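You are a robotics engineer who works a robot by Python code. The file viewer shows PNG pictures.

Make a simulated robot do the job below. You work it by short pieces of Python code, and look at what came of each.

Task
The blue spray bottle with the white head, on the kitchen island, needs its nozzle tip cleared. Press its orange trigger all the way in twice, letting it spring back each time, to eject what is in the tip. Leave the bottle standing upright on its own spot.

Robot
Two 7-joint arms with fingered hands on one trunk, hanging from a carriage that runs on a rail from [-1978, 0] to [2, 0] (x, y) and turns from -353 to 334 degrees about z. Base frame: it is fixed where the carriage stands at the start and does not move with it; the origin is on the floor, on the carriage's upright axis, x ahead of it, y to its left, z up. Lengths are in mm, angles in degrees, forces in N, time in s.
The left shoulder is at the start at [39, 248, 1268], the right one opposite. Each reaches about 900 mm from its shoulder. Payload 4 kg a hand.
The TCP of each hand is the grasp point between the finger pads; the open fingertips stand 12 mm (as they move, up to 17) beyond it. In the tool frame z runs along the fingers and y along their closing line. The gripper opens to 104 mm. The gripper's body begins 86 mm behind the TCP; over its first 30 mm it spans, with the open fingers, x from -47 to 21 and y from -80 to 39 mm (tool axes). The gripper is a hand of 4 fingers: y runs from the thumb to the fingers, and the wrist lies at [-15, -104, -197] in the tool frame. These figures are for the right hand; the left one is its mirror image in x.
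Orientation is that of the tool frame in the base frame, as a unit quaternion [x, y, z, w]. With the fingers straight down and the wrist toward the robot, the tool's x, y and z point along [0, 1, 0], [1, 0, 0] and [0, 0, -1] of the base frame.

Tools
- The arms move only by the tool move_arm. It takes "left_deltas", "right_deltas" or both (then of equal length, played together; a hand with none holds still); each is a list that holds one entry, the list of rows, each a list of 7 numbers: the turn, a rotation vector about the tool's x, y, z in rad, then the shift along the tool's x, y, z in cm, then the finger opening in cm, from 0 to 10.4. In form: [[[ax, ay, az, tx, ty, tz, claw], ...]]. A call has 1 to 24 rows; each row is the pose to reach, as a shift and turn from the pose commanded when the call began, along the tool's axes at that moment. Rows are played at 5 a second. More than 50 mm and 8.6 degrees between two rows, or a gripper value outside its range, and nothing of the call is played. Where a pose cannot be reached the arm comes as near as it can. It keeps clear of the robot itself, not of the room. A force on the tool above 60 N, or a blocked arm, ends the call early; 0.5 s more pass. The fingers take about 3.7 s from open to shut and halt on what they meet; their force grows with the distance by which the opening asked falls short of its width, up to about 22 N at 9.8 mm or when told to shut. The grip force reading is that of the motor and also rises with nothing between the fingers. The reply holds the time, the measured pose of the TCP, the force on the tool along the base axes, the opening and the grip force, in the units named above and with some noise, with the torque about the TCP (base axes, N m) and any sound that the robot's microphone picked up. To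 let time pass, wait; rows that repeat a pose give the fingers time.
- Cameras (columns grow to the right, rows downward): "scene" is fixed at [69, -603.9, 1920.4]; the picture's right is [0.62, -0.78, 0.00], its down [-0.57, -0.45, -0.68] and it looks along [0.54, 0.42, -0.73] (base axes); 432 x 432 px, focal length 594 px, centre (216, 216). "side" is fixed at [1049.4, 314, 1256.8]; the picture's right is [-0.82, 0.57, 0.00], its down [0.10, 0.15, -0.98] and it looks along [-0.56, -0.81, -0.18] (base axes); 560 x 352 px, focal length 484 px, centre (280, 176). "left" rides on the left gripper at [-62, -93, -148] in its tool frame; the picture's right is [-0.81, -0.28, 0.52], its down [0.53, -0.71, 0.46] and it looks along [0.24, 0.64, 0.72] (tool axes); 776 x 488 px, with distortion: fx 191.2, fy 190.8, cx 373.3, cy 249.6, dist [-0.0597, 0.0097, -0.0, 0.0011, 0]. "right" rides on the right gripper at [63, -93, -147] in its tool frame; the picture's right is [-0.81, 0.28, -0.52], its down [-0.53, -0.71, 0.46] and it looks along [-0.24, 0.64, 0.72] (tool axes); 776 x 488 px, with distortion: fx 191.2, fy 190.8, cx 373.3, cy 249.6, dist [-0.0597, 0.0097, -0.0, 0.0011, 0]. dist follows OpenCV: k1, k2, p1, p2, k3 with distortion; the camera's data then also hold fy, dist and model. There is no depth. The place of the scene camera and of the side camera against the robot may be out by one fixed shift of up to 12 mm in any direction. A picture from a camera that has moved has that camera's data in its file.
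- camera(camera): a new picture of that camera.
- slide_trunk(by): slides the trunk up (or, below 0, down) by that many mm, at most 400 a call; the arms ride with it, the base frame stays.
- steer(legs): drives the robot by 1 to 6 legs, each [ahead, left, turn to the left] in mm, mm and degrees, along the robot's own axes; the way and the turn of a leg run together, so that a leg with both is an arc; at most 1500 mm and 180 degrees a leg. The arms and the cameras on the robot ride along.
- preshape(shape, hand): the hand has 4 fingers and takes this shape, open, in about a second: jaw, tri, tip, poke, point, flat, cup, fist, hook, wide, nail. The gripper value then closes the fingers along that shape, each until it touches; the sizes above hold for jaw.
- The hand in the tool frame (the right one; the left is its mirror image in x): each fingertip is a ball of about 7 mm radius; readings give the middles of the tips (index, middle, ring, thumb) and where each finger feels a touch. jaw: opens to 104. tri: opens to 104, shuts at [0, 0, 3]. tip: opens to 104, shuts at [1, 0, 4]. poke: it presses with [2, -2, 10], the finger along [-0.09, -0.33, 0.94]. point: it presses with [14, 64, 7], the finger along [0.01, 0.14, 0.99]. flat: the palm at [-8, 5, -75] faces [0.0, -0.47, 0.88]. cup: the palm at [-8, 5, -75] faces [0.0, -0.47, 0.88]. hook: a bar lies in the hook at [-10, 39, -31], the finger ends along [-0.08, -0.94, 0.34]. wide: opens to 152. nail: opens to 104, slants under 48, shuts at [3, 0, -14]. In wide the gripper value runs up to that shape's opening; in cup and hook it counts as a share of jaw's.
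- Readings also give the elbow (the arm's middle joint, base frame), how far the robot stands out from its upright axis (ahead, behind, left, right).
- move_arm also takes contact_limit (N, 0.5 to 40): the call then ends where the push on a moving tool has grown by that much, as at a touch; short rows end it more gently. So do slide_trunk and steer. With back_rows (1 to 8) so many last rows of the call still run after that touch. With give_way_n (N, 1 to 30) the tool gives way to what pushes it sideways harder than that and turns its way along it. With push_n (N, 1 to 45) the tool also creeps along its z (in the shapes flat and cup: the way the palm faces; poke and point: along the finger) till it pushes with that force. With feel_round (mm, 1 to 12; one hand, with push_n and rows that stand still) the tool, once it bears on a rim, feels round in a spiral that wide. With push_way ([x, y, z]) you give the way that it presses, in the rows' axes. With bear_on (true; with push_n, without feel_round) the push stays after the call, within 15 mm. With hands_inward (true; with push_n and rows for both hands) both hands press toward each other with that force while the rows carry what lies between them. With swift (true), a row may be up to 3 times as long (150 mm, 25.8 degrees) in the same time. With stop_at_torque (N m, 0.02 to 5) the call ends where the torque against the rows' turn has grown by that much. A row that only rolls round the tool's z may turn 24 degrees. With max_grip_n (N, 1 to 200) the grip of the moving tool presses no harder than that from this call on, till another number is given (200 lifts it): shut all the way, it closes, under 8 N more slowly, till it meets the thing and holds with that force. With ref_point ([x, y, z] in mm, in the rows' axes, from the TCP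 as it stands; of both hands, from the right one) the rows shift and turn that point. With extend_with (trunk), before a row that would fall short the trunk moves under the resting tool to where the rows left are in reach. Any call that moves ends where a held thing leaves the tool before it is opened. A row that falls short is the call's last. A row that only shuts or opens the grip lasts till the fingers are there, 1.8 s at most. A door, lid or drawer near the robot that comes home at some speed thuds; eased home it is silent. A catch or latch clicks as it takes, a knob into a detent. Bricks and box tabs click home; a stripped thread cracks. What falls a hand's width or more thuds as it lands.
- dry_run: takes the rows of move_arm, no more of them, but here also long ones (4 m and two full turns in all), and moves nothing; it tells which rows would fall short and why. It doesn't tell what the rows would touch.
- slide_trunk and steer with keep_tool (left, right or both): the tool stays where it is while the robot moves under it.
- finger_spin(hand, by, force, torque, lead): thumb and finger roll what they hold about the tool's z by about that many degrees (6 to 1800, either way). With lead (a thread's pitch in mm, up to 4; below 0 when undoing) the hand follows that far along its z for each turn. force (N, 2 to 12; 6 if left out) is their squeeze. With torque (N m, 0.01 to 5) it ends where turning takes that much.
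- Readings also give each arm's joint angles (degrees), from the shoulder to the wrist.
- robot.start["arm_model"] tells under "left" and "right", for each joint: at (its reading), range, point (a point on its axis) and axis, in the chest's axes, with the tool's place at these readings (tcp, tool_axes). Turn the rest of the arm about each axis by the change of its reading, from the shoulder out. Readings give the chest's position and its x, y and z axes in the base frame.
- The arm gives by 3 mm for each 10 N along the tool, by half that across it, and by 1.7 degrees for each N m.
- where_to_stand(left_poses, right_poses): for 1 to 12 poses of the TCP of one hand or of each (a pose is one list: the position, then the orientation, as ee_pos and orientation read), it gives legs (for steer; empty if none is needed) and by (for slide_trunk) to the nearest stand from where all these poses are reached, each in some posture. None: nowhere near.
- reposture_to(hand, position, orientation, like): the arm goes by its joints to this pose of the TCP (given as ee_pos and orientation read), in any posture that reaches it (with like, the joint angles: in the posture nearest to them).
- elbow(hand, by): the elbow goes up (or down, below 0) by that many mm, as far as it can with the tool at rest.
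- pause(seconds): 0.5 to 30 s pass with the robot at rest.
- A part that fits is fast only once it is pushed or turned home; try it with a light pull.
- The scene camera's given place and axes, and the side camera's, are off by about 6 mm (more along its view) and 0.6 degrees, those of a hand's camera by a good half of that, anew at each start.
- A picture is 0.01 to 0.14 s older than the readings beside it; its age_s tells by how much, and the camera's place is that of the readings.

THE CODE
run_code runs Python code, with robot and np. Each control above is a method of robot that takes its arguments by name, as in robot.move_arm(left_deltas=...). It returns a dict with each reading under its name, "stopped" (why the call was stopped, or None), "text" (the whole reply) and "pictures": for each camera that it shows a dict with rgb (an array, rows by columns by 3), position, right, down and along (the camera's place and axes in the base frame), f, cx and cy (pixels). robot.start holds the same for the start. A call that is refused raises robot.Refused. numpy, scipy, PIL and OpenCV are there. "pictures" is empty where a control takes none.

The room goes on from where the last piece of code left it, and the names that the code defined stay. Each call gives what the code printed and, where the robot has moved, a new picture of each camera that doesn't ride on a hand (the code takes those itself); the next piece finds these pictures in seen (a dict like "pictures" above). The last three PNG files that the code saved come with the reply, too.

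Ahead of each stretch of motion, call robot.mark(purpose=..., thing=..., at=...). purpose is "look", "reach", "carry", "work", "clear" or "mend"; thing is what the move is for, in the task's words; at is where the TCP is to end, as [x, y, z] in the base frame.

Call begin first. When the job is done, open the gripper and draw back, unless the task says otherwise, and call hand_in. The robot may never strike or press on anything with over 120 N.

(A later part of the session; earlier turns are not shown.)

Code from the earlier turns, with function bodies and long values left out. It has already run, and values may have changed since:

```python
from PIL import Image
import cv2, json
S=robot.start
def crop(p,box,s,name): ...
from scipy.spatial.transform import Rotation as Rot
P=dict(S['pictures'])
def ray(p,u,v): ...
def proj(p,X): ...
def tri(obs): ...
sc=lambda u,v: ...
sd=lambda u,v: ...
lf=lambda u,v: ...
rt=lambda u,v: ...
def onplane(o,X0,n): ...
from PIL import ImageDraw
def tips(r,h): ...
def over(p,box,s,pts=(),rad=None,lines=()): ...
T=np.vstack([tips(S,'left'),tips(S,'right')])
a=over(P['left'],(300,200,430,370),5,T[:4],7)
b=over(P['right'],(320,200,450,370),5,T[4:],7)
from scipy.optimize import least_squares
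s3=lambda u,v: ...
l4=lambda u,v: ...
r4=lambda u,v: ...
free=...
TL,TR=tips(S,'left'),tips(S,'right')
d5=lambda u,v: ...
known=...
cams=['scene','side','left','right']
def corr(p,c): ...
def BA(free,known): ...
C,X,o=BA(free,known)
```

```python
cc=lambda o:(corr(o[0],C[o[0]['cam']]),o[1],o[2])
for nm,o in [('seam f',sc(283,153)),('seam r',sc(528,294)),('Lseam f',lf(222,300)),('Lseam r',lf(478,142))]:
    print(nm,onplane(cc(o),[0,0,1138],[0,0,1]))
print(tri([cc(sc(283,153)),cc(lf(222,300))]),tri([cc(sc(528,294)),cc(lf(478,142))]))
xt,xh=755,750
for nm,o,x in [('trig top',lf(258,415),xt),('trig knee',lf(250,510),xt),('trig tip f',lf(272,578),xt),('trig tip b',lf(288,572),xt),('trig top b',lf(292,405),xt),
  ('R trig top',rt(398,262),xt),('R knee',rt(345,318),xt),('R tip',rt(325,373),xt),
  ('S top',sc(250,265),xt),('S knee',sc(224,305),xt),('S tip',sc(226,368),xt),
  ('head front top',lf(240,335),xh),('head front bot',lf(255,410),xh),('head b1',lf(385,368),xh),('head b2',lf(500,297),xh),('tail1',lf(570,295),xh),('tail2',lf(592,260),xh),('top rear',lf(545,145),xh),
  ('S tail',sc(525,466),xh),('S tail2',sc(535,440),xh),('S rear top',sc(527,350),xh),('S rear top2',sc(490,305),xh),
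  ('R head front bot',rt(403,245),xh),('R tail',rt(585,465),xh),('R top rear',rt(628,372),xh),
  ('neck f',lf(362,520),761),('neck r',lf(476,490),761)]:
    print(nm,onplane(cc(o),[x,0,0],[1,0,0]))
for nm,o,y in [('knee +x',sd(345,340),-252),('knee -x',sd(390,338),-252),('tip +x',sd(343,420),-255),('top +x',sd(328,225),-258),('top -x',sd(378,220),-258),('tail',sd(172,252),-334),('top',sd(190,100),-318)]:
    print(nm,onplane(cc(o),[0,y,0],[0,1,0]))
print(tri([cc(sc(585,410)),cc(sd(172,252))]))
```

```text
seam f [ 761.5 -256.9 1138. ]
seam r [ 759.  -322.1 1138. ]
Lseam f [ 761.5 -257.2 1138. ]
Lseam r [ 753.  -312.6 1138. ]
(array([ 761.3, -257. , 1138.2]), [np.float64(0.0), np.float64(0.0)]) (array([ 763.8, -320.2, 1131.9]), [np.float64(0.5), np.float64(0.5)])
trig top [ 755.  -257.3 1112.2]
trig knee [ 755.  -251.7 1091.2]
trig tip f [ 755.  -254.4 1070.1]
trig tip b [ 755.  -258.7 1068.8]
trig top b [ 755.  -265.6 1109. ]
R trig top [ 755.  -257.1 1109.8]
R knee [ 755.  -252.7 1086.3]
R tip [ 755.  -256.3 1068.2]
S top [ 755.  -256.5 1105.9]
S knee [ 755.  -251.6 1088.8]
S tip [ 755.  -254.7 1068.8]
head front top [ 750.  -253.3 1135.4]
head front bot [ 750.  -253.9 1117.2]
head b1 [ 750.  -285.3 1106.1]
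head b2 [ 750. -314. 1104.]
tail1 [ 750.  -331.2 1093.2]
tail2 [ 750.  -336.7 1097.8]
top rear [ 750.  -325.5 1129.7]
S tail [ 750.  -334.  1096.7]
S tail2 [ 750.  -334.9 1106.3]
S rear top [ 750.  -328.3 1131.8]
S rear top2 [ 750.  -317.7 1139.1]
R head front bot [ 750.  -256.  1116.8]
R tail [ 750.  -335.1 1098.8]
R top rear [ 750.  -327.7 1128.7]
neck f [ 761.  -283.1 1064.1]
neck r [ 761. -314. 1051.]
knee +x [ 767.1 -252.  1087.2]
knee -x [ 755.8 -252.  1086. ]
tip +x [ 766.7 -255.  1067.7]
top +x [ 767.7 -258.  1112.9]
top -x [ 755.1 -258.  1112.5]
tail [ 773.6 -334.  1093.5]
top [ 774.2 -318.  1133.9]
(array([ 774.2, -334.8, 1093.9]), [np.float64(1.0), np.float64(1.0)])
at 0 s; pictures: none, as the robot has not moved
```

```python
from scipy.spatial.transform import Slerp
def Rg(r,yaw=0.5):
    c,s=np.cos(np.radians(r)),np.sin(np.radians(r))
    return Rot.from_euler('z',yaw,degrees=True)*Rot.from_matrix(np.array([[0,s,c],[0,-c,s],[1,0,0]]).T)
cmd=dict(p=np.array(S['right_ee_pos']),R=Rot.from_quat(S['right_orientation']))
def rows_for(poses):
    return [[*(cmd['R'].inv()*Rr).as_rotvec().tolist(),*(cmd['R'].inv().apply(np.array(p)-cmd['p'])/10).tolist(),g/10] for p,Rr,g in poses]
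Rgr=Rg(21); pg=np.array([758,-292.7,1095.0]); ppre=pg-Rgr.apply([0,0,60])
def path(p1,R1,n,g,via=None):
    sl=Slerp([0,1],Rot.concatenate([cmd['R'],R1])); out=[]
    for i in range(1,n+1):
        t=i/n; s=t*t*(3-2*t)
        p=cmd['p']*(1-s)+p1*s if via is None else (1-s)**2*cmd['p']+2*s*(1-s)*via+s*s*p1
        out.append((p,sl(s),g))
    return out
ps=path(ppre,Rgr,23,104,via=ppre-np.array([130,0,-5]))
print(robot.dry_run(right_deltas=[rows_for(ps+[(pg,Rgr,104)])])['text'])
print(robot.where_to_stand(right_poses=[[*pg,*Rgr.as_quat()],[*(pg+[0,-10,0]),*Rg(28).as_quat()]])['text'])
```

```text
every row is in reach
right fingertips at the last pose, as now bent (base frame): [[761.0, -344.0, 1122.0], [762.0, -351.0, 1106.0], [758.0, -357.0, 1090.0], [759.0, -237.0, 1075.0]]
legs: []
by: -100.0
at 0 s; pictures: scene, side
```

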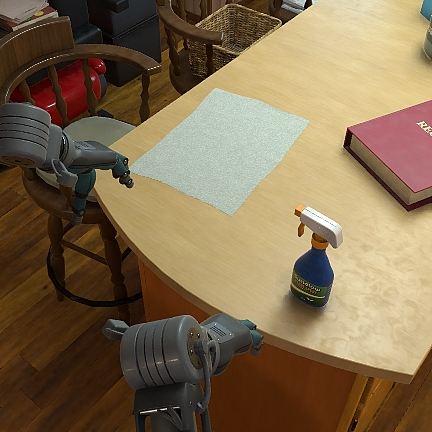

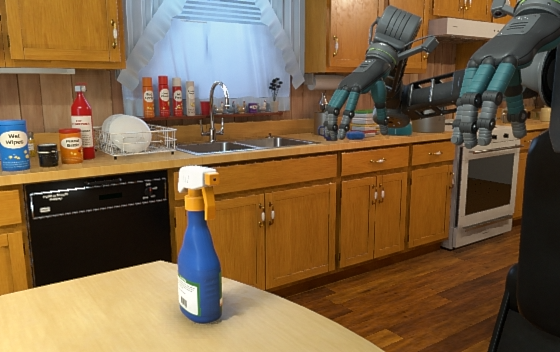

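```python
for r in (15,21,28,35):
    print(r,robot.dry_run(right_deltas=[rows_for(ps[1:]+[(pg,Rgr,104),(pg+[0,-12,0],Rg(r),104)])])['text'])
    print(robot.where_to_stand(right_poses=[[*(pg+[0,-10,0]),*Rg(r).as_quat()]])['text'])
AM=S['arm_model']['right']
def fk(q):
    Rm=np.eye(3);t=np.zeros(3);pts=[]
    for i in range(7):
        p=np.array(AM['point'][i]);Ri=Rot.from_rotvec(np.array(AM['axis'][i])*np.radians(q[i]-AM['at'][i])).as_matrix()
        pts.append(Rm@p+t); t=t+Rm@(p-Ri@p);Rm=Rm@Ri
    return Rm@np.array(AM['tcp'])+t,Rm@np.array(AM['tool_axes']).T,np.array(pts)
q=np.array(AM['at']);rg=np.array(AM['range']);ch=np.array([0,0,1268.])
for p,Rr,g in ps+[(pg,Rgr,0),(pg+[0,-12,0],Rg(28),0)]:
    q0=q.copy()
    def f(q):
        a,B,_=fk(q); return np.r_[a+ch-p,300*Rot.from_matrix(B@Rr.as_matrix().T).as_rotvec(),0.05*(q-q0)]
    q=least_squares(f,q0,bounds=(rg[:,0],rg[:,1])).x
    print(q,fk(q)[2][3]+ch,fk(q)[2][5]+ch)
```

```text
15 every row is in reach
right fingertips at the last pose, as now bent (base frame): [[761.0, -359.0, 1116.0], [762.0, -364.0, 1100.0], [758.0, -368.0, 1084.0], [759.0, -247.0, 1080.0]]
legs: []
by: -100.0
21 every row is in reach
right fingertips at the last pose, as now bent (base frame): [[761.0, -356.0, 1122.0], [762.0, -363.0, 1106.0], [758.0, -369.0, 1090.0], [759.0, -249.0, 1075.0]]
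legs: []
by: -100.0
28 every row is in reach
right fingertips at the last pose, as now bent (base frame): [[761.0, -353.0, 1128.0], [762.0, -361.0, 1113.0], [758.0, -369.0, 1098.0], [759.0, -252.0, 1068.0]]
legs: []
by: -100.0
35 every row is in reach
right fingertips at the last pose, as now bent (base frame): [[761.0, -348.0, 1134.0], [762.0, -359.0, 1120.0], [758.0, -369.0, 1106.0], [759.0, -256.0, 1062.0]]
legs: []
by: -100.0
[ -2.36  74.62  26.39 140.24  71.48 -90.14  42.17] [  64.57 -564.71 1194.09] [ 294.07 -352.47 1357.73]
[ -2.64  74.04  25.89 140.35  69.87 -88.93  43.2 ] [  64.16 -563.88 1190.52] [ 295.01 -352.39 1353.24]
[ -3.06  73.12  25.03 140.5   67.25 -87.    44.88] [  63.5  -562.5  1184.91] [ 296.55 -352.11 1345.91]
[ -3.55  71.93  23.71 140.67  63.62 -84.42  47.25] [  62.64 -560.54 1177.59] [ 298.68 -351.4  1335.83]
[ -3.98  70.51  21.8  140.8   58.95 -81.28  50.34] [  61.76 -557.91 1168.78] [ 301.49 -350.01 1323.07]
[ -4.13  68.82  19.11 140.81  53.17 -77.78  54.17] [  61.27 -554.42 1158.37] [ 305.09 -347.69 1307.75]
[ -3.71  66.65  15.49 140.59  46.21 -74.24  58.63] [  61.78 -549.4  1145.34] [ 309.65 -344.17 1290.05]
[ -2.63  63.58  11.06 140.03  38.05 -71.04  63.32] [  63.82 -541.44 1127.71] [ 315.41 -339.25 1270.26]
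[ -1.22  59.28   6.4  138.99  28.89 -68.22  67.79] [  67.15 -528.93 1104.63] [ 322.58 -332.79 1248.78]
[  0.07  53.93   2.12 137.37  19.13 -65.44  71.95] [  71.02 -511.17 1077.95] [ 331.39 -324.75 1226.11]
[  1.1   47.86  -1.49 135.09   9.1  -62.34  75.99] [  74.98 -488.32 1050.4 ] [ 341.99 -315.2  1202.82]
[  1.95  41.37  -4.33 132.14  -0.95 -58.78  80.18] [  79.05 -460.96 1024.21] [ 354.41 -304.3  1179.56]
[  2.76  34.65  -6.34 128.57 -10.94 -54.79  84.79] [  83.54 -429.93 1000.99] [ 368.58 -292.36 1156.94]
[  3.65  27.86  -7.53 124.46 -20.9  -50.5   90.04] [  88.86 -396.35  981.86] [ 384.27 -279.74 1135.58]
[  4.7   21.19  -7.91 119.95 -30.94 -46.16  96.16] [  95.35 -361.62  967.54] [ 401.1  -266.86 1115.97]
[  6.    14.92  -7.62 115.2  -41.23 -42.1  103.4 ] [ 103.23 -327.87  958.4 ] [ 418.56 -254.17 1098.5 ]
[  7.57   9.56  -7.   110.38 -51.79 -38.92 112.03] [ 112.53 -298.47  954.31] [ 436.02 -242.12 1083.44]
[  9.41   5.82  -6.65 105.71 -62.06 -37.42 121.9 ] [ 123.02 -277.68  954.27] [ 452.76 -231.12 1070.89]
[ 11.4    3.88  -6.96 101.38 -70.77 -37.87 131.67] [ 133.98 -266.53  956.53] [ 468.03 -221.53 1060.84]
[ 13.29   3.02  -7.64  97.63 -77.11 -39.43 139.73] [ 144.26 -261.28  959.55] [ 481.09 -213.66 1053.21]
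[ 14.86   2.59  -8.3   94.68 -81.23 -41.11 145.49] [ 152.64 -258.52  962.4 ] [ 491.19 -207.76 1047.85]
[ 15.91   2.35  -8.74  92.77 -83.56 -42.32 148.93] [ 158.17 -256.96  964.45] [ 497.68 -204.07 1044.65]
[ 16.28   2.27  -8.88  92.1  -84.33 -42.76 150.1 ] [ 160.13 -256.4   965.21] [ 499.95 -202.79 1043.57]
[ 27.12   2.29  -9.99  76.81 -87.48 -42.92 156.9 ] [ 214.86 -255.92  993.14] [ 559.93 -202.27 1043.58]
[ 27.01   6.02 -11.69  75.8  -91.29 -42.09 158.28] [ 213.67 -276.14  993.69] [ 560.01 -221.22 1032.71]
at 0 s; pictures: scene, side
```

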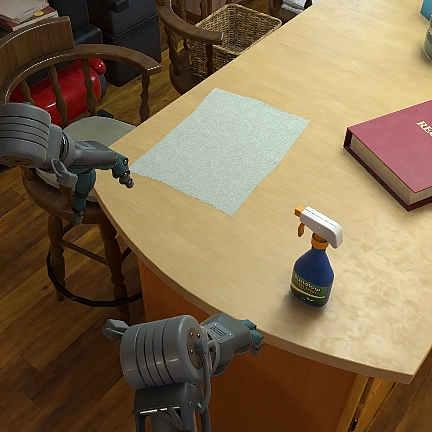

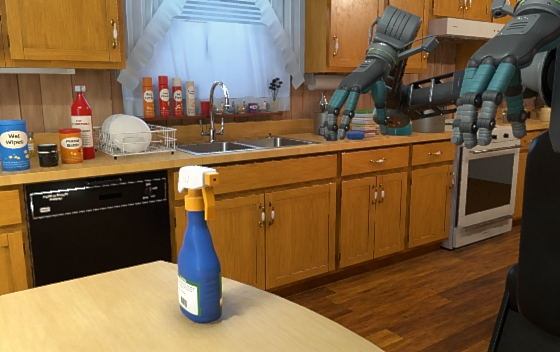

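```python
def go(poses,**kw):
    r=robot.move_arm(right_deltas=[rows_for(poses)],**kw)
    if r['stopped'] is None: cmd['p'],cmd['R']=np.array(poses[-1][0],float),poses[-1][1]
    else: cmd['p'],cmd['R']=np.array(r['right_ee_pos']),Rot.from_quat(r['right_orientation'])
    return r
def show(r): print('\n'.join(l for l in r['text'].split('\n') if not l.startswith('left_')))
robot.mark(purpose='reach',thing='blue spray bottle: orange trigger and white head',at=pg.tolist())
r=robot.preshape(shape='tri',hand='right'); show(r)
r=go(ps); show(r); print(cmd['p'],cmd['R'].as_quat())
def snap():
    Q={}
    for k in cams:
        Q[k]=robot.camera(camera=k)['pictures'][k]; Q[k]['cam']=k
    return Q
Q1=snap(); r1=r
trg=[[755,-257,1111],[755,-251.7,1088],[755,-255,1068],[767,-255,1068],[767,-251.7,1088],[767,-257,1111]]
hd=[[750,-254,1136],[750,-254,1117],[750,-285,1106],[751,-314,1104],[751,-332,1094],[751,-336.5,1097],[751,-328,1130],[751,-318,1137],[750,-254,1136]]
over(corr(Q1['right'],C['right']),(200,150,520,450),4,tips(r,'right'),7,[trg,hd]).save('a.png')
over(corr(Q1['left'],C['left']),(420,50,620,250),6,tips(r,'right'),7,[trg,hd]).save('b.png')
over(corr(Q1['side'],C['side']),(160,130,360,270),6,tips(r,'right'),7,[trg,hd]).save('c.png')
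```

```text
clock: 0.9
right_ee_pos: [397.9, -337.9, 1161.8]
right_orientation: [0.708, 0.707, -0.001, 0.0]
right_wrist_force: [0.3, -0.4, 0.6]
right_wrist_torque: [0.02, 0.0, -0.02]
right_opening: 102.0
right_grip_force: 0.0
right_shape: tri
right_fingertips: [[7.2, 58.2, 2.3], [-9.7, 57.9, 4.2], [-25.0, -7.2, -50.4], [-0.1, -59.1, 1.5]]
right_joint angles: [-2.3, 74.7, 26.5, 140.1, 71.9, -90.4, 41.6]
right_elbow: [60.5, -565.3, 1194.2]
trunk travel left (down, up): [-470.0, 293.0]
robot x, y, heading: [0.9, 2.4, 0.3]
stands out: [592.0, 94.0, 364.0, 643.0]
chest position: [-0.4, 0.9, 1268.1]
chest axes: [[1.0, 0.0, 0.0], [0.0, 1.0, 0.0], [0.0, 0.0, 1.0]]
clock: 5.9
right_ee_pos: [698.9, -292.3, 1095.7]
right_orientation: [0.695, 0.133, 0.696, 0.126]
right_wrist_force: [-0.3, -0.3, 0.2]
right_wrist_torque: [0.04, -0.01, 0.01]
right_opening: 102.1
right_grip_force: 0.1
right_shape: tri
right_fingertips: [[7.2, 58.2, 2.3], [-9.7, 57.9, 4.2], [-25.2, -7.0, -54.8], [1.2, -59.8, 2.3]]
right_joint angles: [19.2, 12.8, -19.1, 91.8, -75.3, -52.6, 152.4]
right_elbow: [171.7, -310.5, 976.9]
right joints allow a turn about the tool's z of: [110.0, -340.0]
trunk travel left (down, up): [-470.0, 293.0]
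robot x, y, heading: [0.9, 2.4, 0.3]
stands out: [714.0, 94.0, 364.0, 379.0]
chest position: [-0.4, 0.9, 1268.4]
chest axes: [[1.0, 0.0, 0.0], [0.0, 1.0, 0.0], [0.0, 0.0, 1.0]]
[ 698.   -293.22 1095.  ] [0.69 0.13 0.7  0.13]
at 6 s; pictures: scene, side, a.png, b.png, c.png
```

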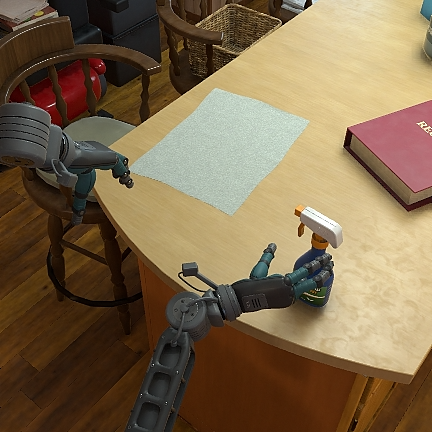

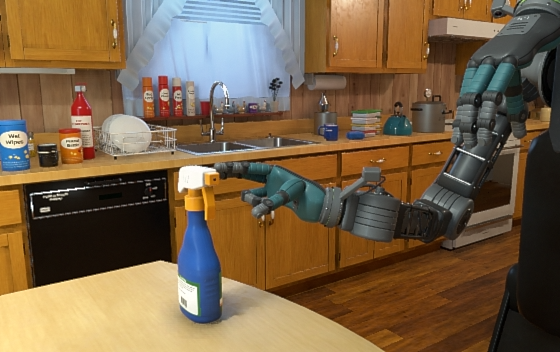

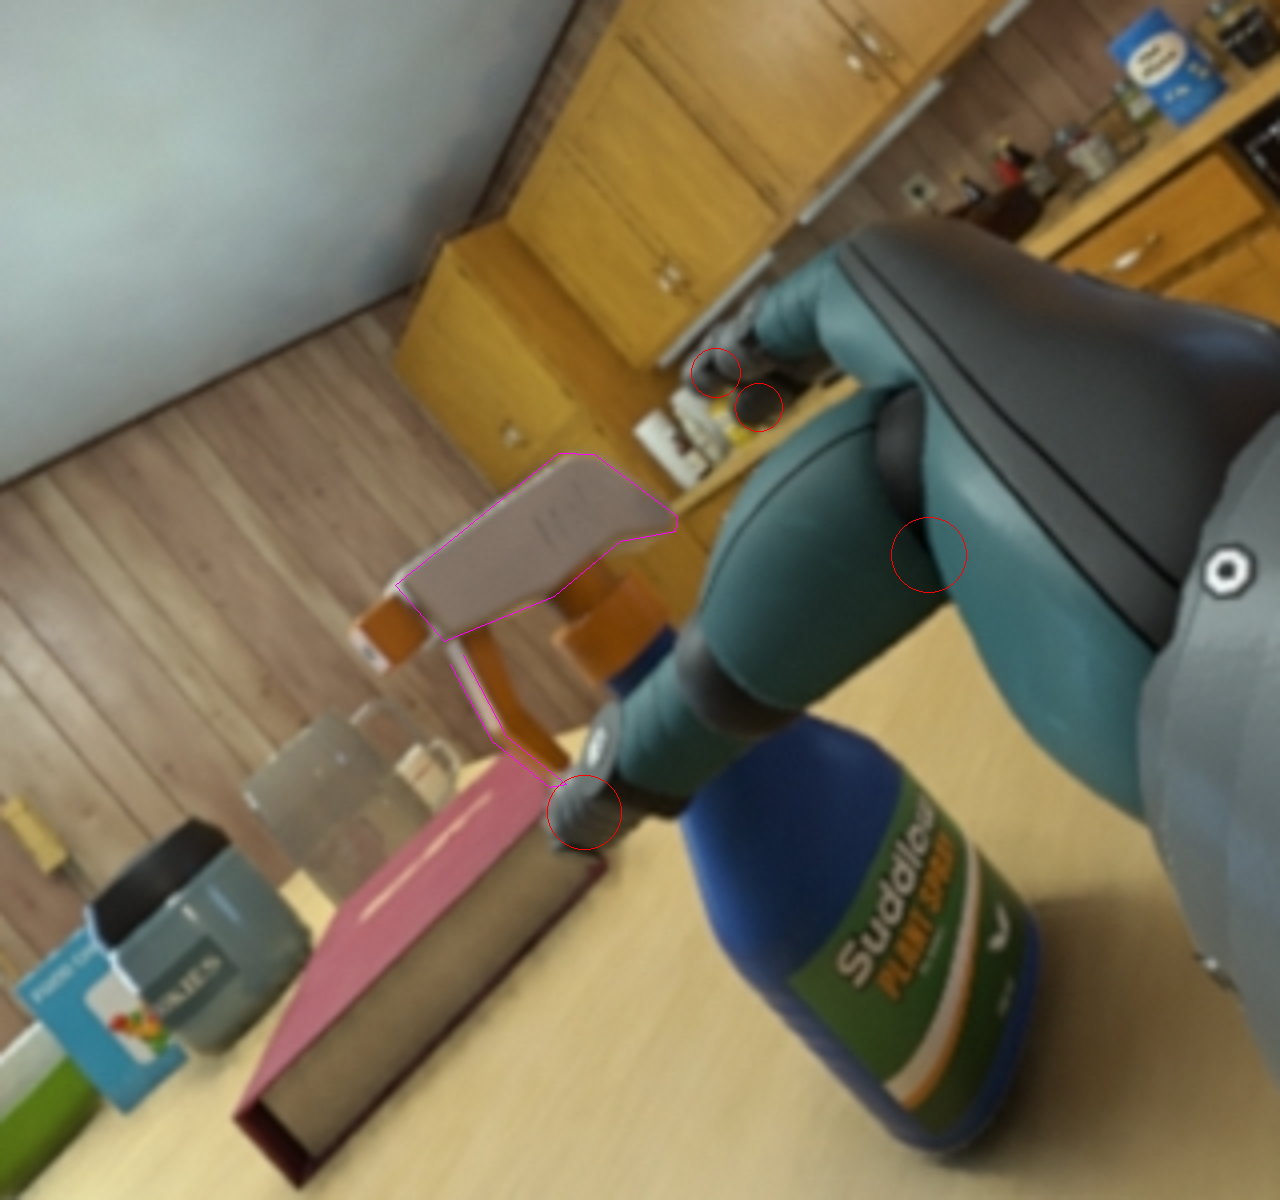

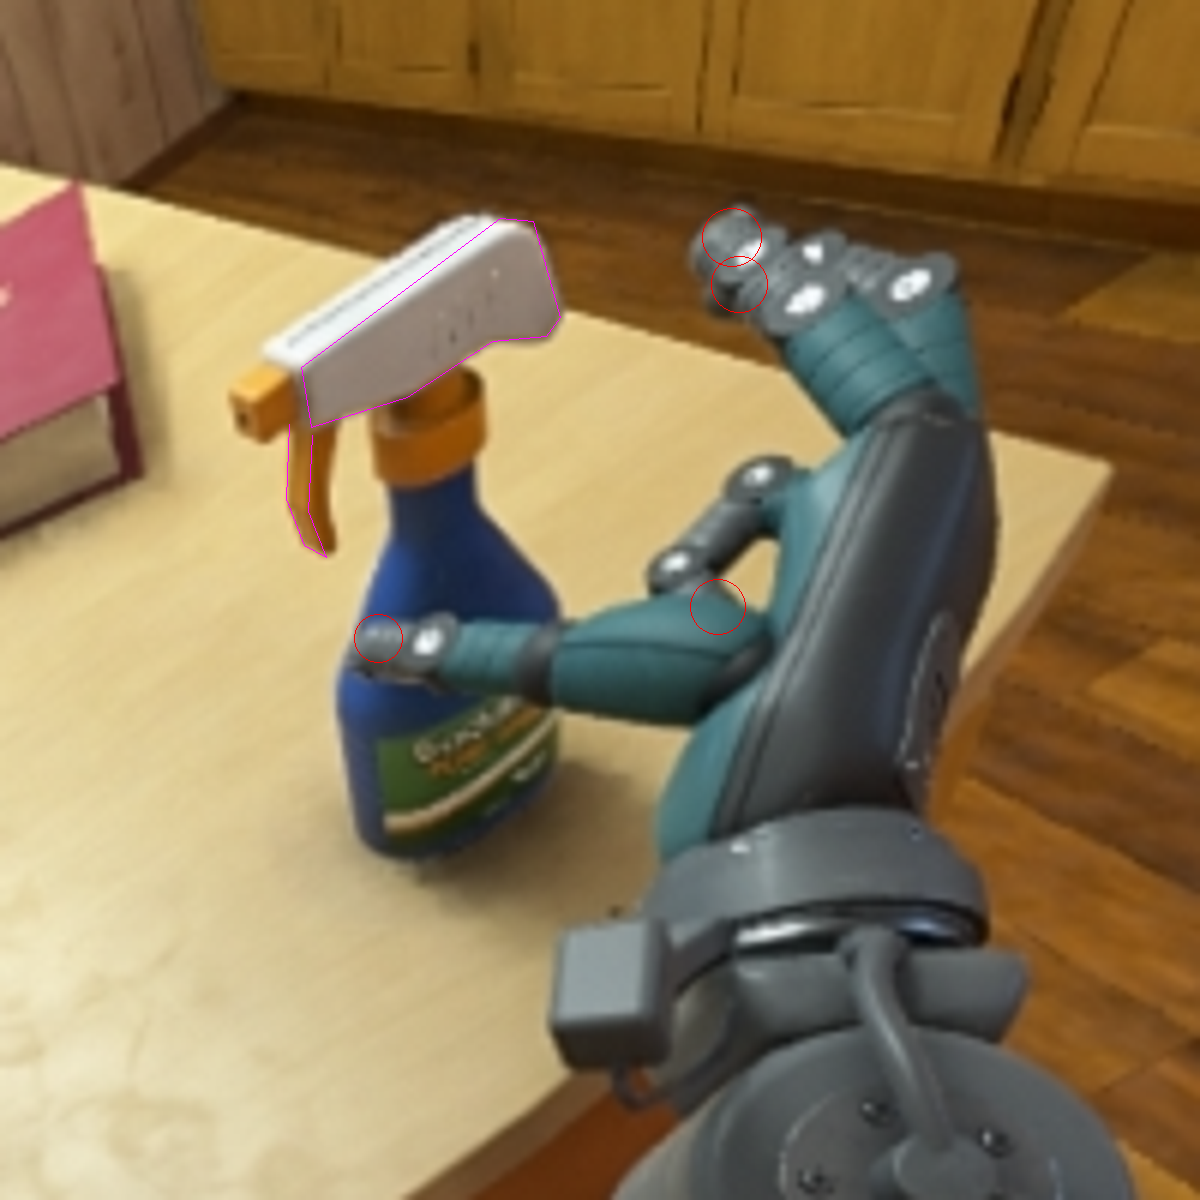

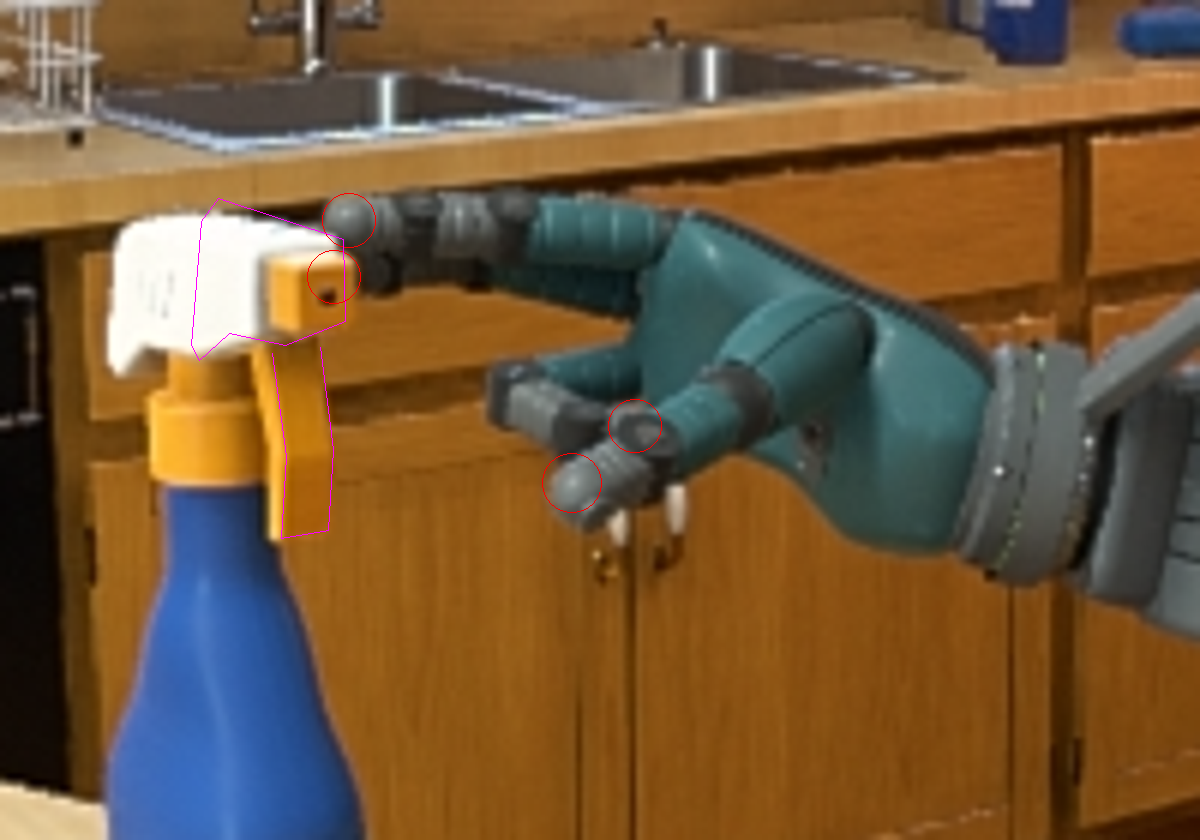

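```python
a=corr(Q1['left'],C['left']);b=corr(Q1['side'],C['side'])
print('ring PIP',tri([(a,420+762/6,50+482/6),(b,160+512/6,130+392/6)]),'DIP',tri([(a,420+678/6,50+572/6),(b,160+577/6,130+422/6)]),'thumb IP',tri([(a,420+430/6,50+652/6),(b,160+645/6,130+450/6)]))
pg=np.array([757.5,-294.5,1095.0])
ps=path(pg,Rgr,7,104)
ps[-1]=(pg,Rgr,99); ps+=[(pg,Rgr,92)]
r=go(ps,max_grip_n=200); show(r)
def look(r):
    Q=snap()
    over(corr(Q['right'],C['right']),(270,190,450,390),5,tips(r,'right'),7,[trg,hd]).save('a.png')
    a=over(corr(Q['left'],C['left']),(440,70,540,200),7,tips(r,'right'),7,[trg,hd])
    b=over(corr(Q['scene'],C['scene']),(265,190,365,320),7,tips(r,'right'),7,[trg,hd])
    Image.fromarray(np.hstack([a,b])).save('b.png')
    over(corr(Q['side'],C['side']),(160,150,280,335),6,tips(r,'right'),7,[trg,hd]).save('c.png')
    return Q
Q2=look(r); print(tips(r,'right'))
```

```text
ring PIP (array([ 664.9, -325.2, 1077.1]), [np.float64(1.4), np.float64(1.4)]) DIP (array([ 660.4, -297.8, 1072.2]), [np.float64(0.3), np.float64(0.3)]) thumb IP (array([ 679.2, -237.4, 1080.1]), [np.float64(0.1), np.float64(0.1)])
clock: 8.7
right_ee_pos: [756.5, -294.5, 1095.3]
right_orientation: [0.695, 0.133, 0.696, 0.125]
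right_wrist_force: [-0.9, -0.7, 0.2]
right_wrist_torque: [0.1, -0.01, -0.01]
right_opening: 91.4
right_grip_force: 3.6
right_shape: tri
right_fingertips: [[9.1, 54.8, 4.0], [-9.3, 50.6, 4.0], [-25.4, -5.7, -62.1], [-0.5, -48.7, 4.2]]
right_touch: [[9.4, 45.7, -5.6], -, -, [-1.1, -42.5, 0.8]]
right_joint angles: [29.1, 10.3, -19.9, 77.1, -77.8, -50.2, 158.0]
right_elbow: [218.8, -296.0, 1000.2]
right joints allow a turn about the tool's z of: [180.0, -220.0]
trunk travel left (down, up): [-470.0, 293.0]
robot x, y, heading: [0.9, 2.4, 0.3]
stands out: [772.0, 94.0, 365.0, 370.0]
chest position: [-0.5, 0.9, 1268.3]
chest axes: [[1.0, 0.0, -0.0001], [0.0, 1.0, 0.0], [0.0001, 0.0, 1.0]]
[[ 761.06 -342.34 1123.44]
 [ 761.08 -345.02 1104.76]
 [ 694.43 -298.99 1069.59]
 [ 760.17 -249.17 1077.37]]
at 9 s; pictures: scene, side, a.png, b.png, c.png
```

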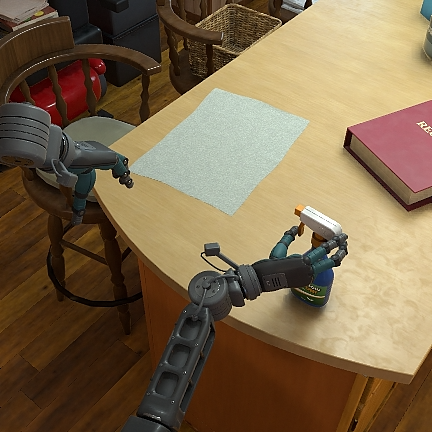

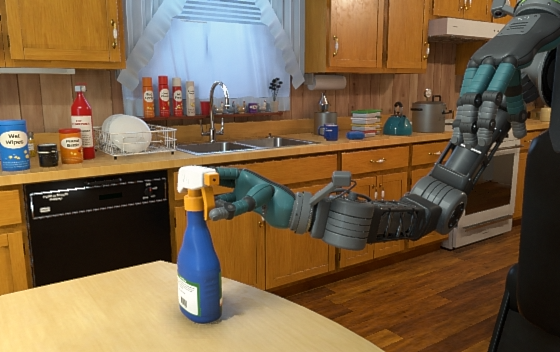

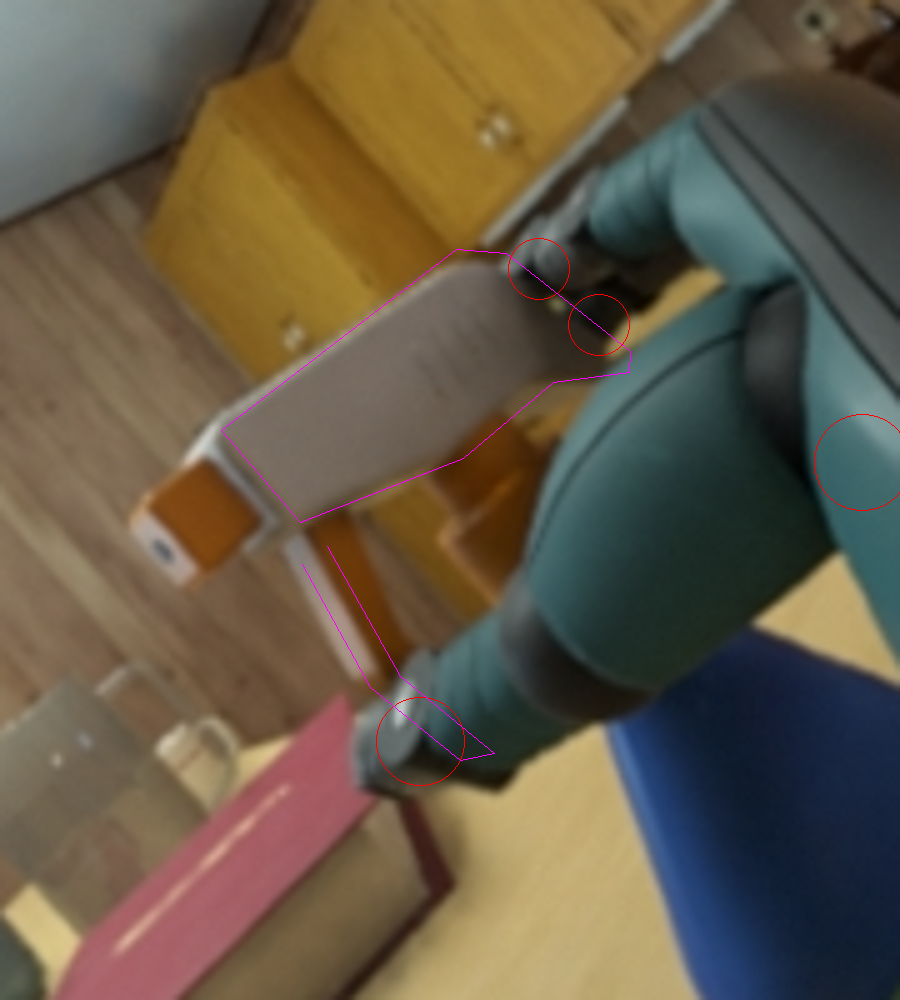

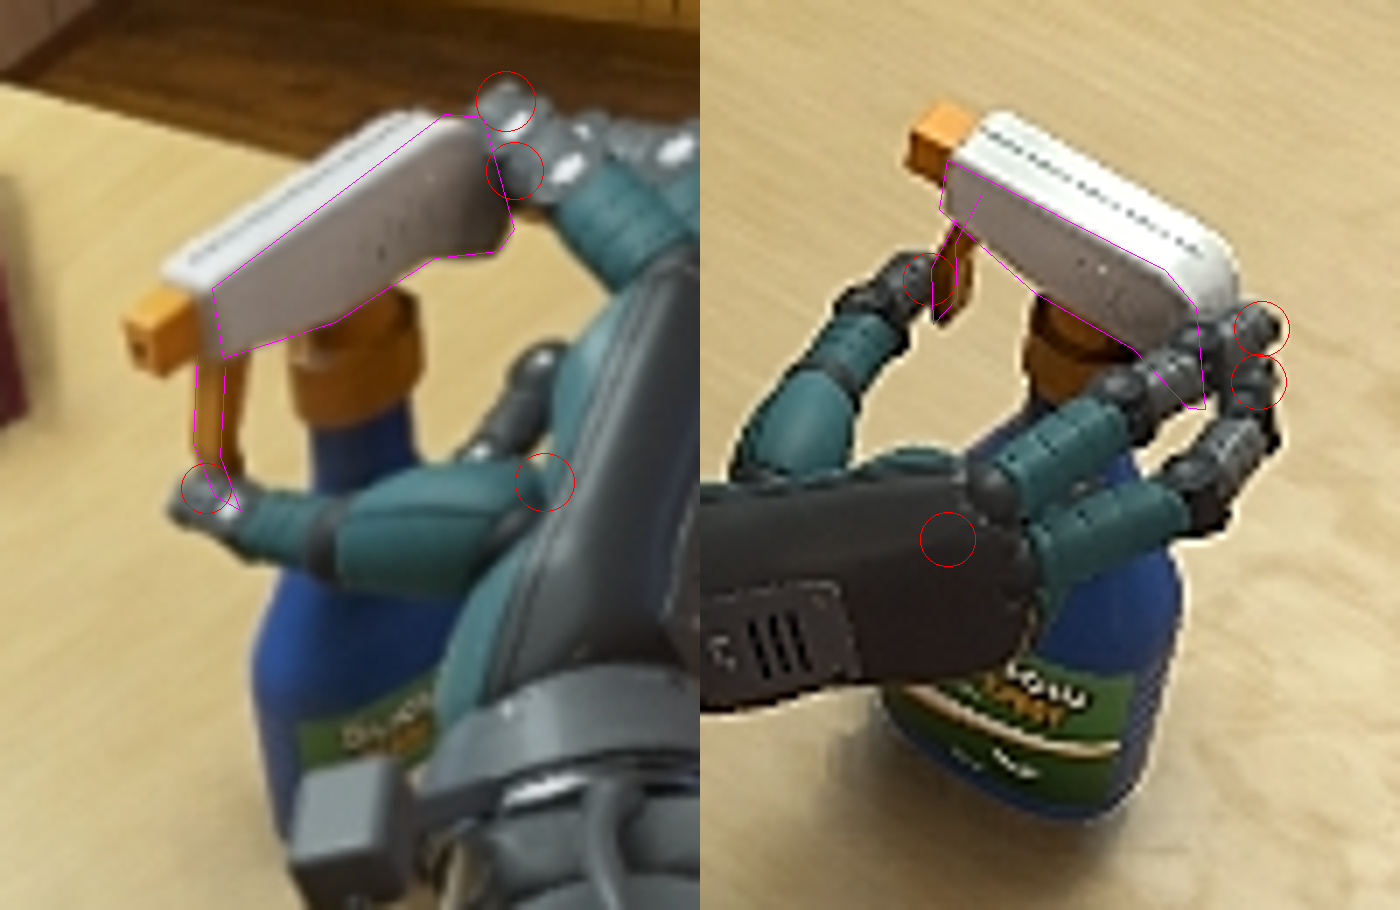

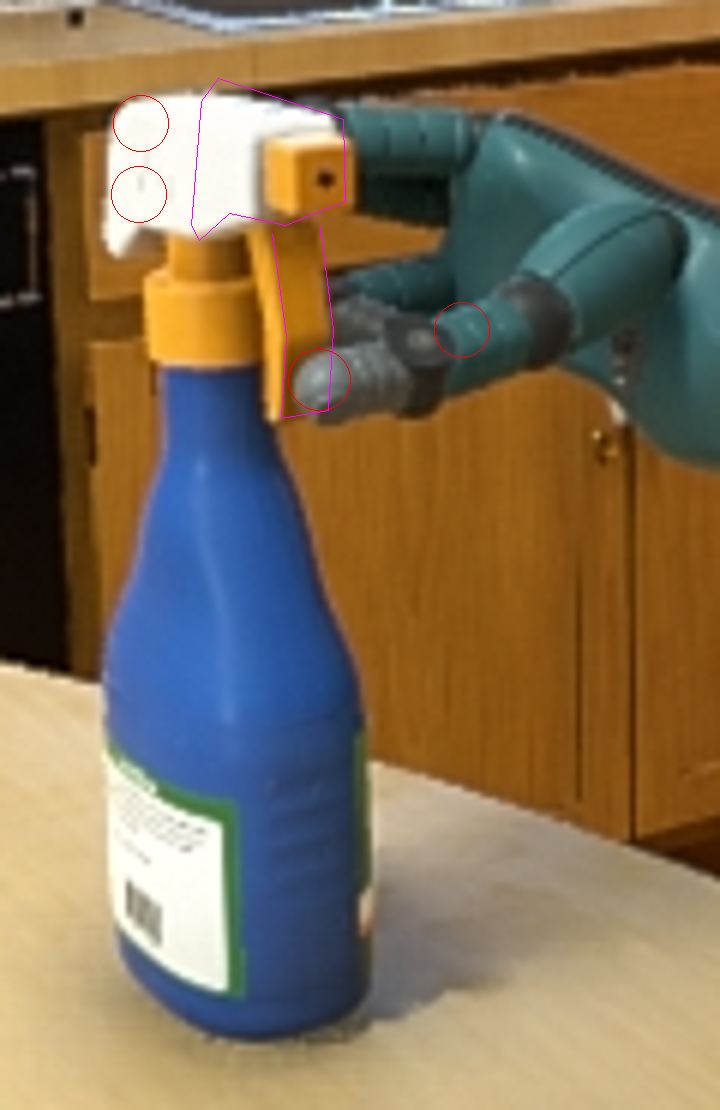

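```python
B=pg+Rgr.apply([0,45,0])
def sq(c,g):  # c: expected real closure in mm
    d=89-c; rr=np.degrees(np.arcsin(89*np.sin(np.radians(21))/d)); Rr=Rg(rr)
    return (B-Rr.apply([0,45-c/2,0]),Rr,g)
robot.mark(purpose='work',thing='orange trigger (first press)',at=sq(20,0)[0].tolist())
r=go([sq(2.5,88),sq(6,84),sq(9.5,80)]); show(r)
Q3=look(r); print(tips(r,'right'))
```

```text
clock: 10.5
right_ee_pos: [757.5, -298.0, 1096.1]
right_orientation: [0.691, 0.145, 0.695, 0.137]
right_wrist_force: [0.3, 0.0, 1.0]
right_wrist_torque: [0.17, 0.01, 0.0]
right_opening: 83.5
right_grip_force: 5.7
right_shape: tri
right_fingertips: [[8.5, 51.4, 3.5], [-9.0, 48.9, 4.9], [-24.7, -4.5, -64.5], [0.9, -50.0, 3.4]]
right_touch: [[8.9, 46.0, -0.3], [-8.1, 43.3, 3.5], -, [-0.8, -44.1, 0.7]]
right_joint angles: [29.3, 11.4, -20.3, 76.5, -79.2, -49.7, 158.7]
right_elbow: [218.5, -304.1, 1004.7]
right joints allow a turn about the tool's z of: [190.0, -220.0]
trunk travel left (down, up): [-470.0, 293.0]
robot x, y, heading: [0.9, 2.4, 0.3]
stands out: [773.0, 94.0, 365.0, 373.0]
chest position: [-0.6, 1.0, 1268.4]
chest axes: [[1.0, 0.0, -0.0002], [0.0, 1.0, 0.0002], [0.0002, -0.0002, 1.0]]
heard: click
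[[ 761.45 -341.95 1124.02]
 [ 762.96 -346.47 1106.94]
 [ 693.15 -304.3  1071.39]
 [ 760.39 -251.59 1077.4 ]]
at 11 s; pictures: scene, side, a.png, b.png, c.png
```

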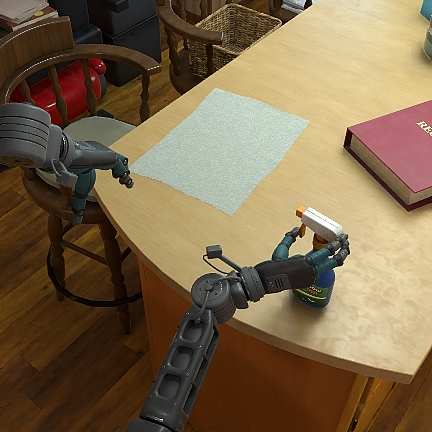

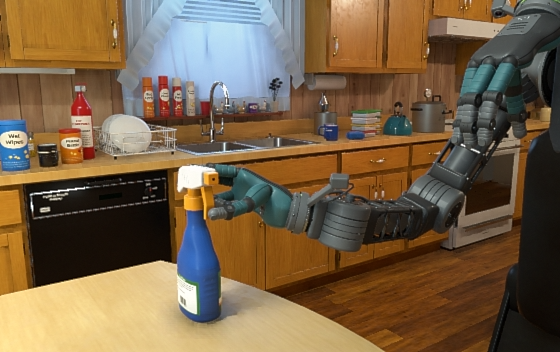

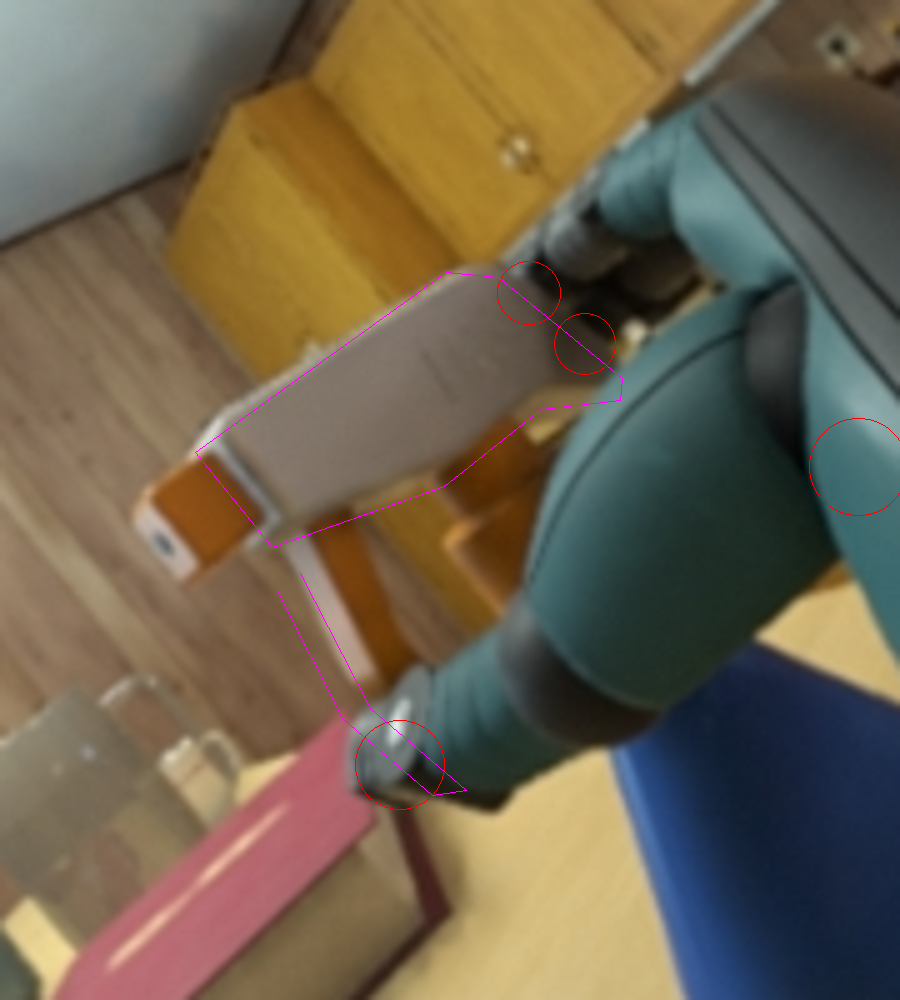

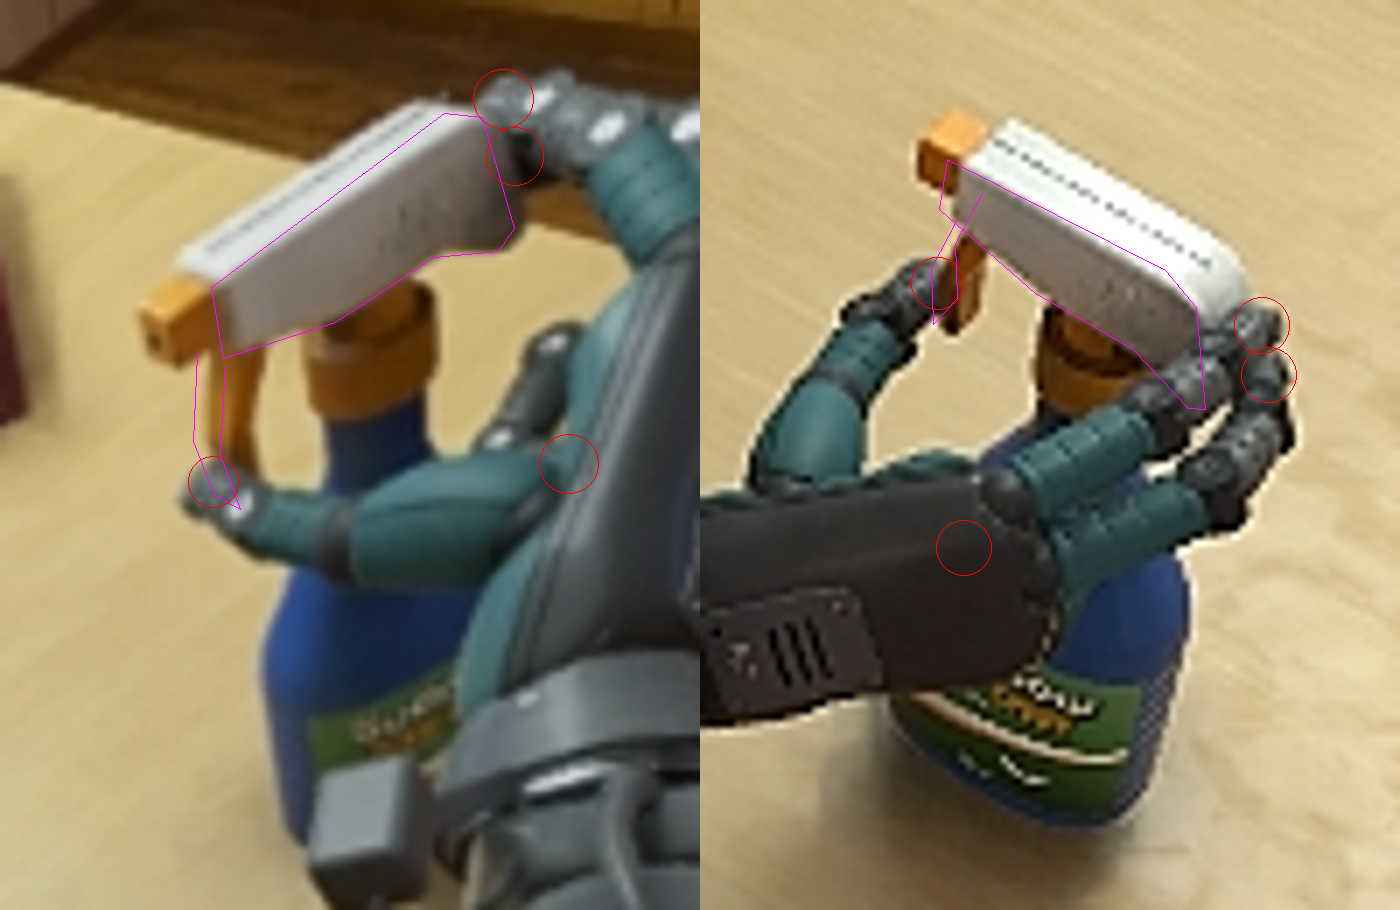

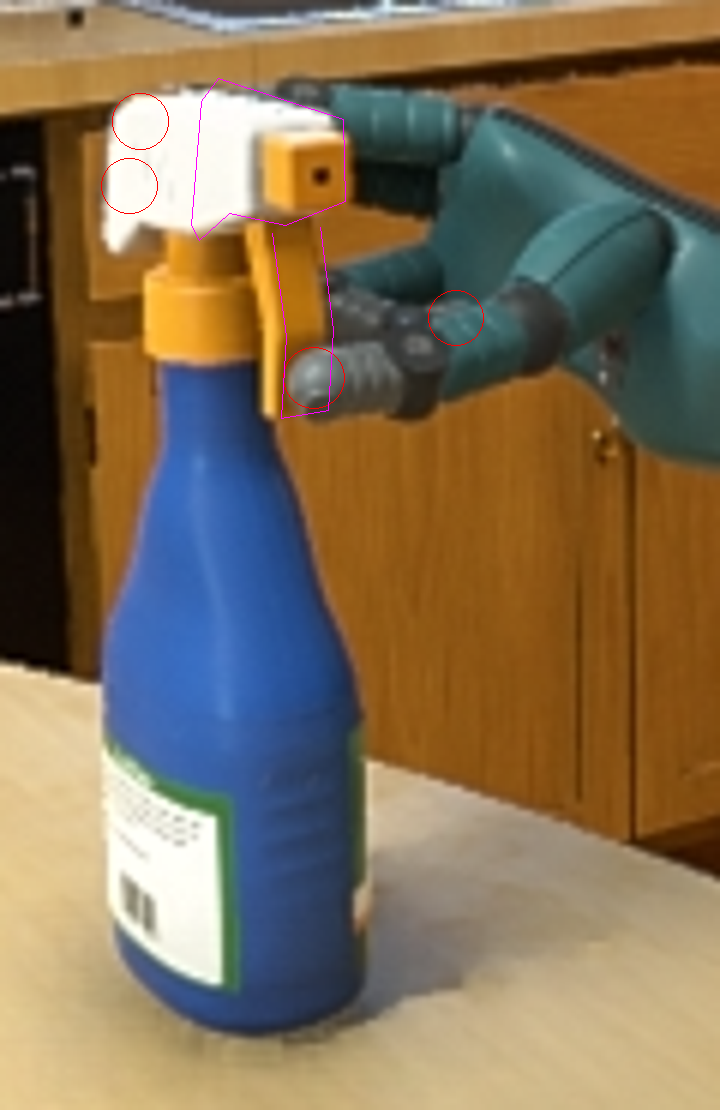

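```python
def ortho(p,x,y0=-225,y1=-360,z0=1150,z1=1040,s=5):
    ys,zs=np.meshgrid(np.linspace(y0,y1,abs(y1-y0)*s),np.linspace(z0,z1,abs(z1-z0)*s))
    uv=proj(corr(p,C[p['cam']]),np.stack([np.full(ys.size,x),ys.ravel(),zs.ravel()],1)).reshape(*ys.shape,2).astype(np.float32)-0.5
    im=cv2.remap(p['rgb'],uv[...,0],uv[...,1],cv2.INTER_CUBIC)
    for y in range(-230,y1,-10):
        for z in range(1140,z1,-10): cv2.circle(im,((y0-y)*s,(z0-z)*s),1,(255,0,255),-1)
    return im
Image.fromarray(np.vstack([np.hstack([ortho(Q[k],755) for k in('right','left')]) for Q in (Q1,Q2,Q3)])).save('a.png')
df=lambda a,b:np.clip(np.abs(a.astype(int)-b)*4,0,255).astype(np.uint8)
Image.fromarray(df(Q1['scene']['rgb'],Q3['scene']['rgb'])).resize((864,864)).save('b.png')
Image.fromarray(df(Q1['left']['rgb'],Q3['left']['rgb'])).resize((1552,976)).save('c.png')
```

```text
at 11 s; pictures: a.png, b.png, c.png
```

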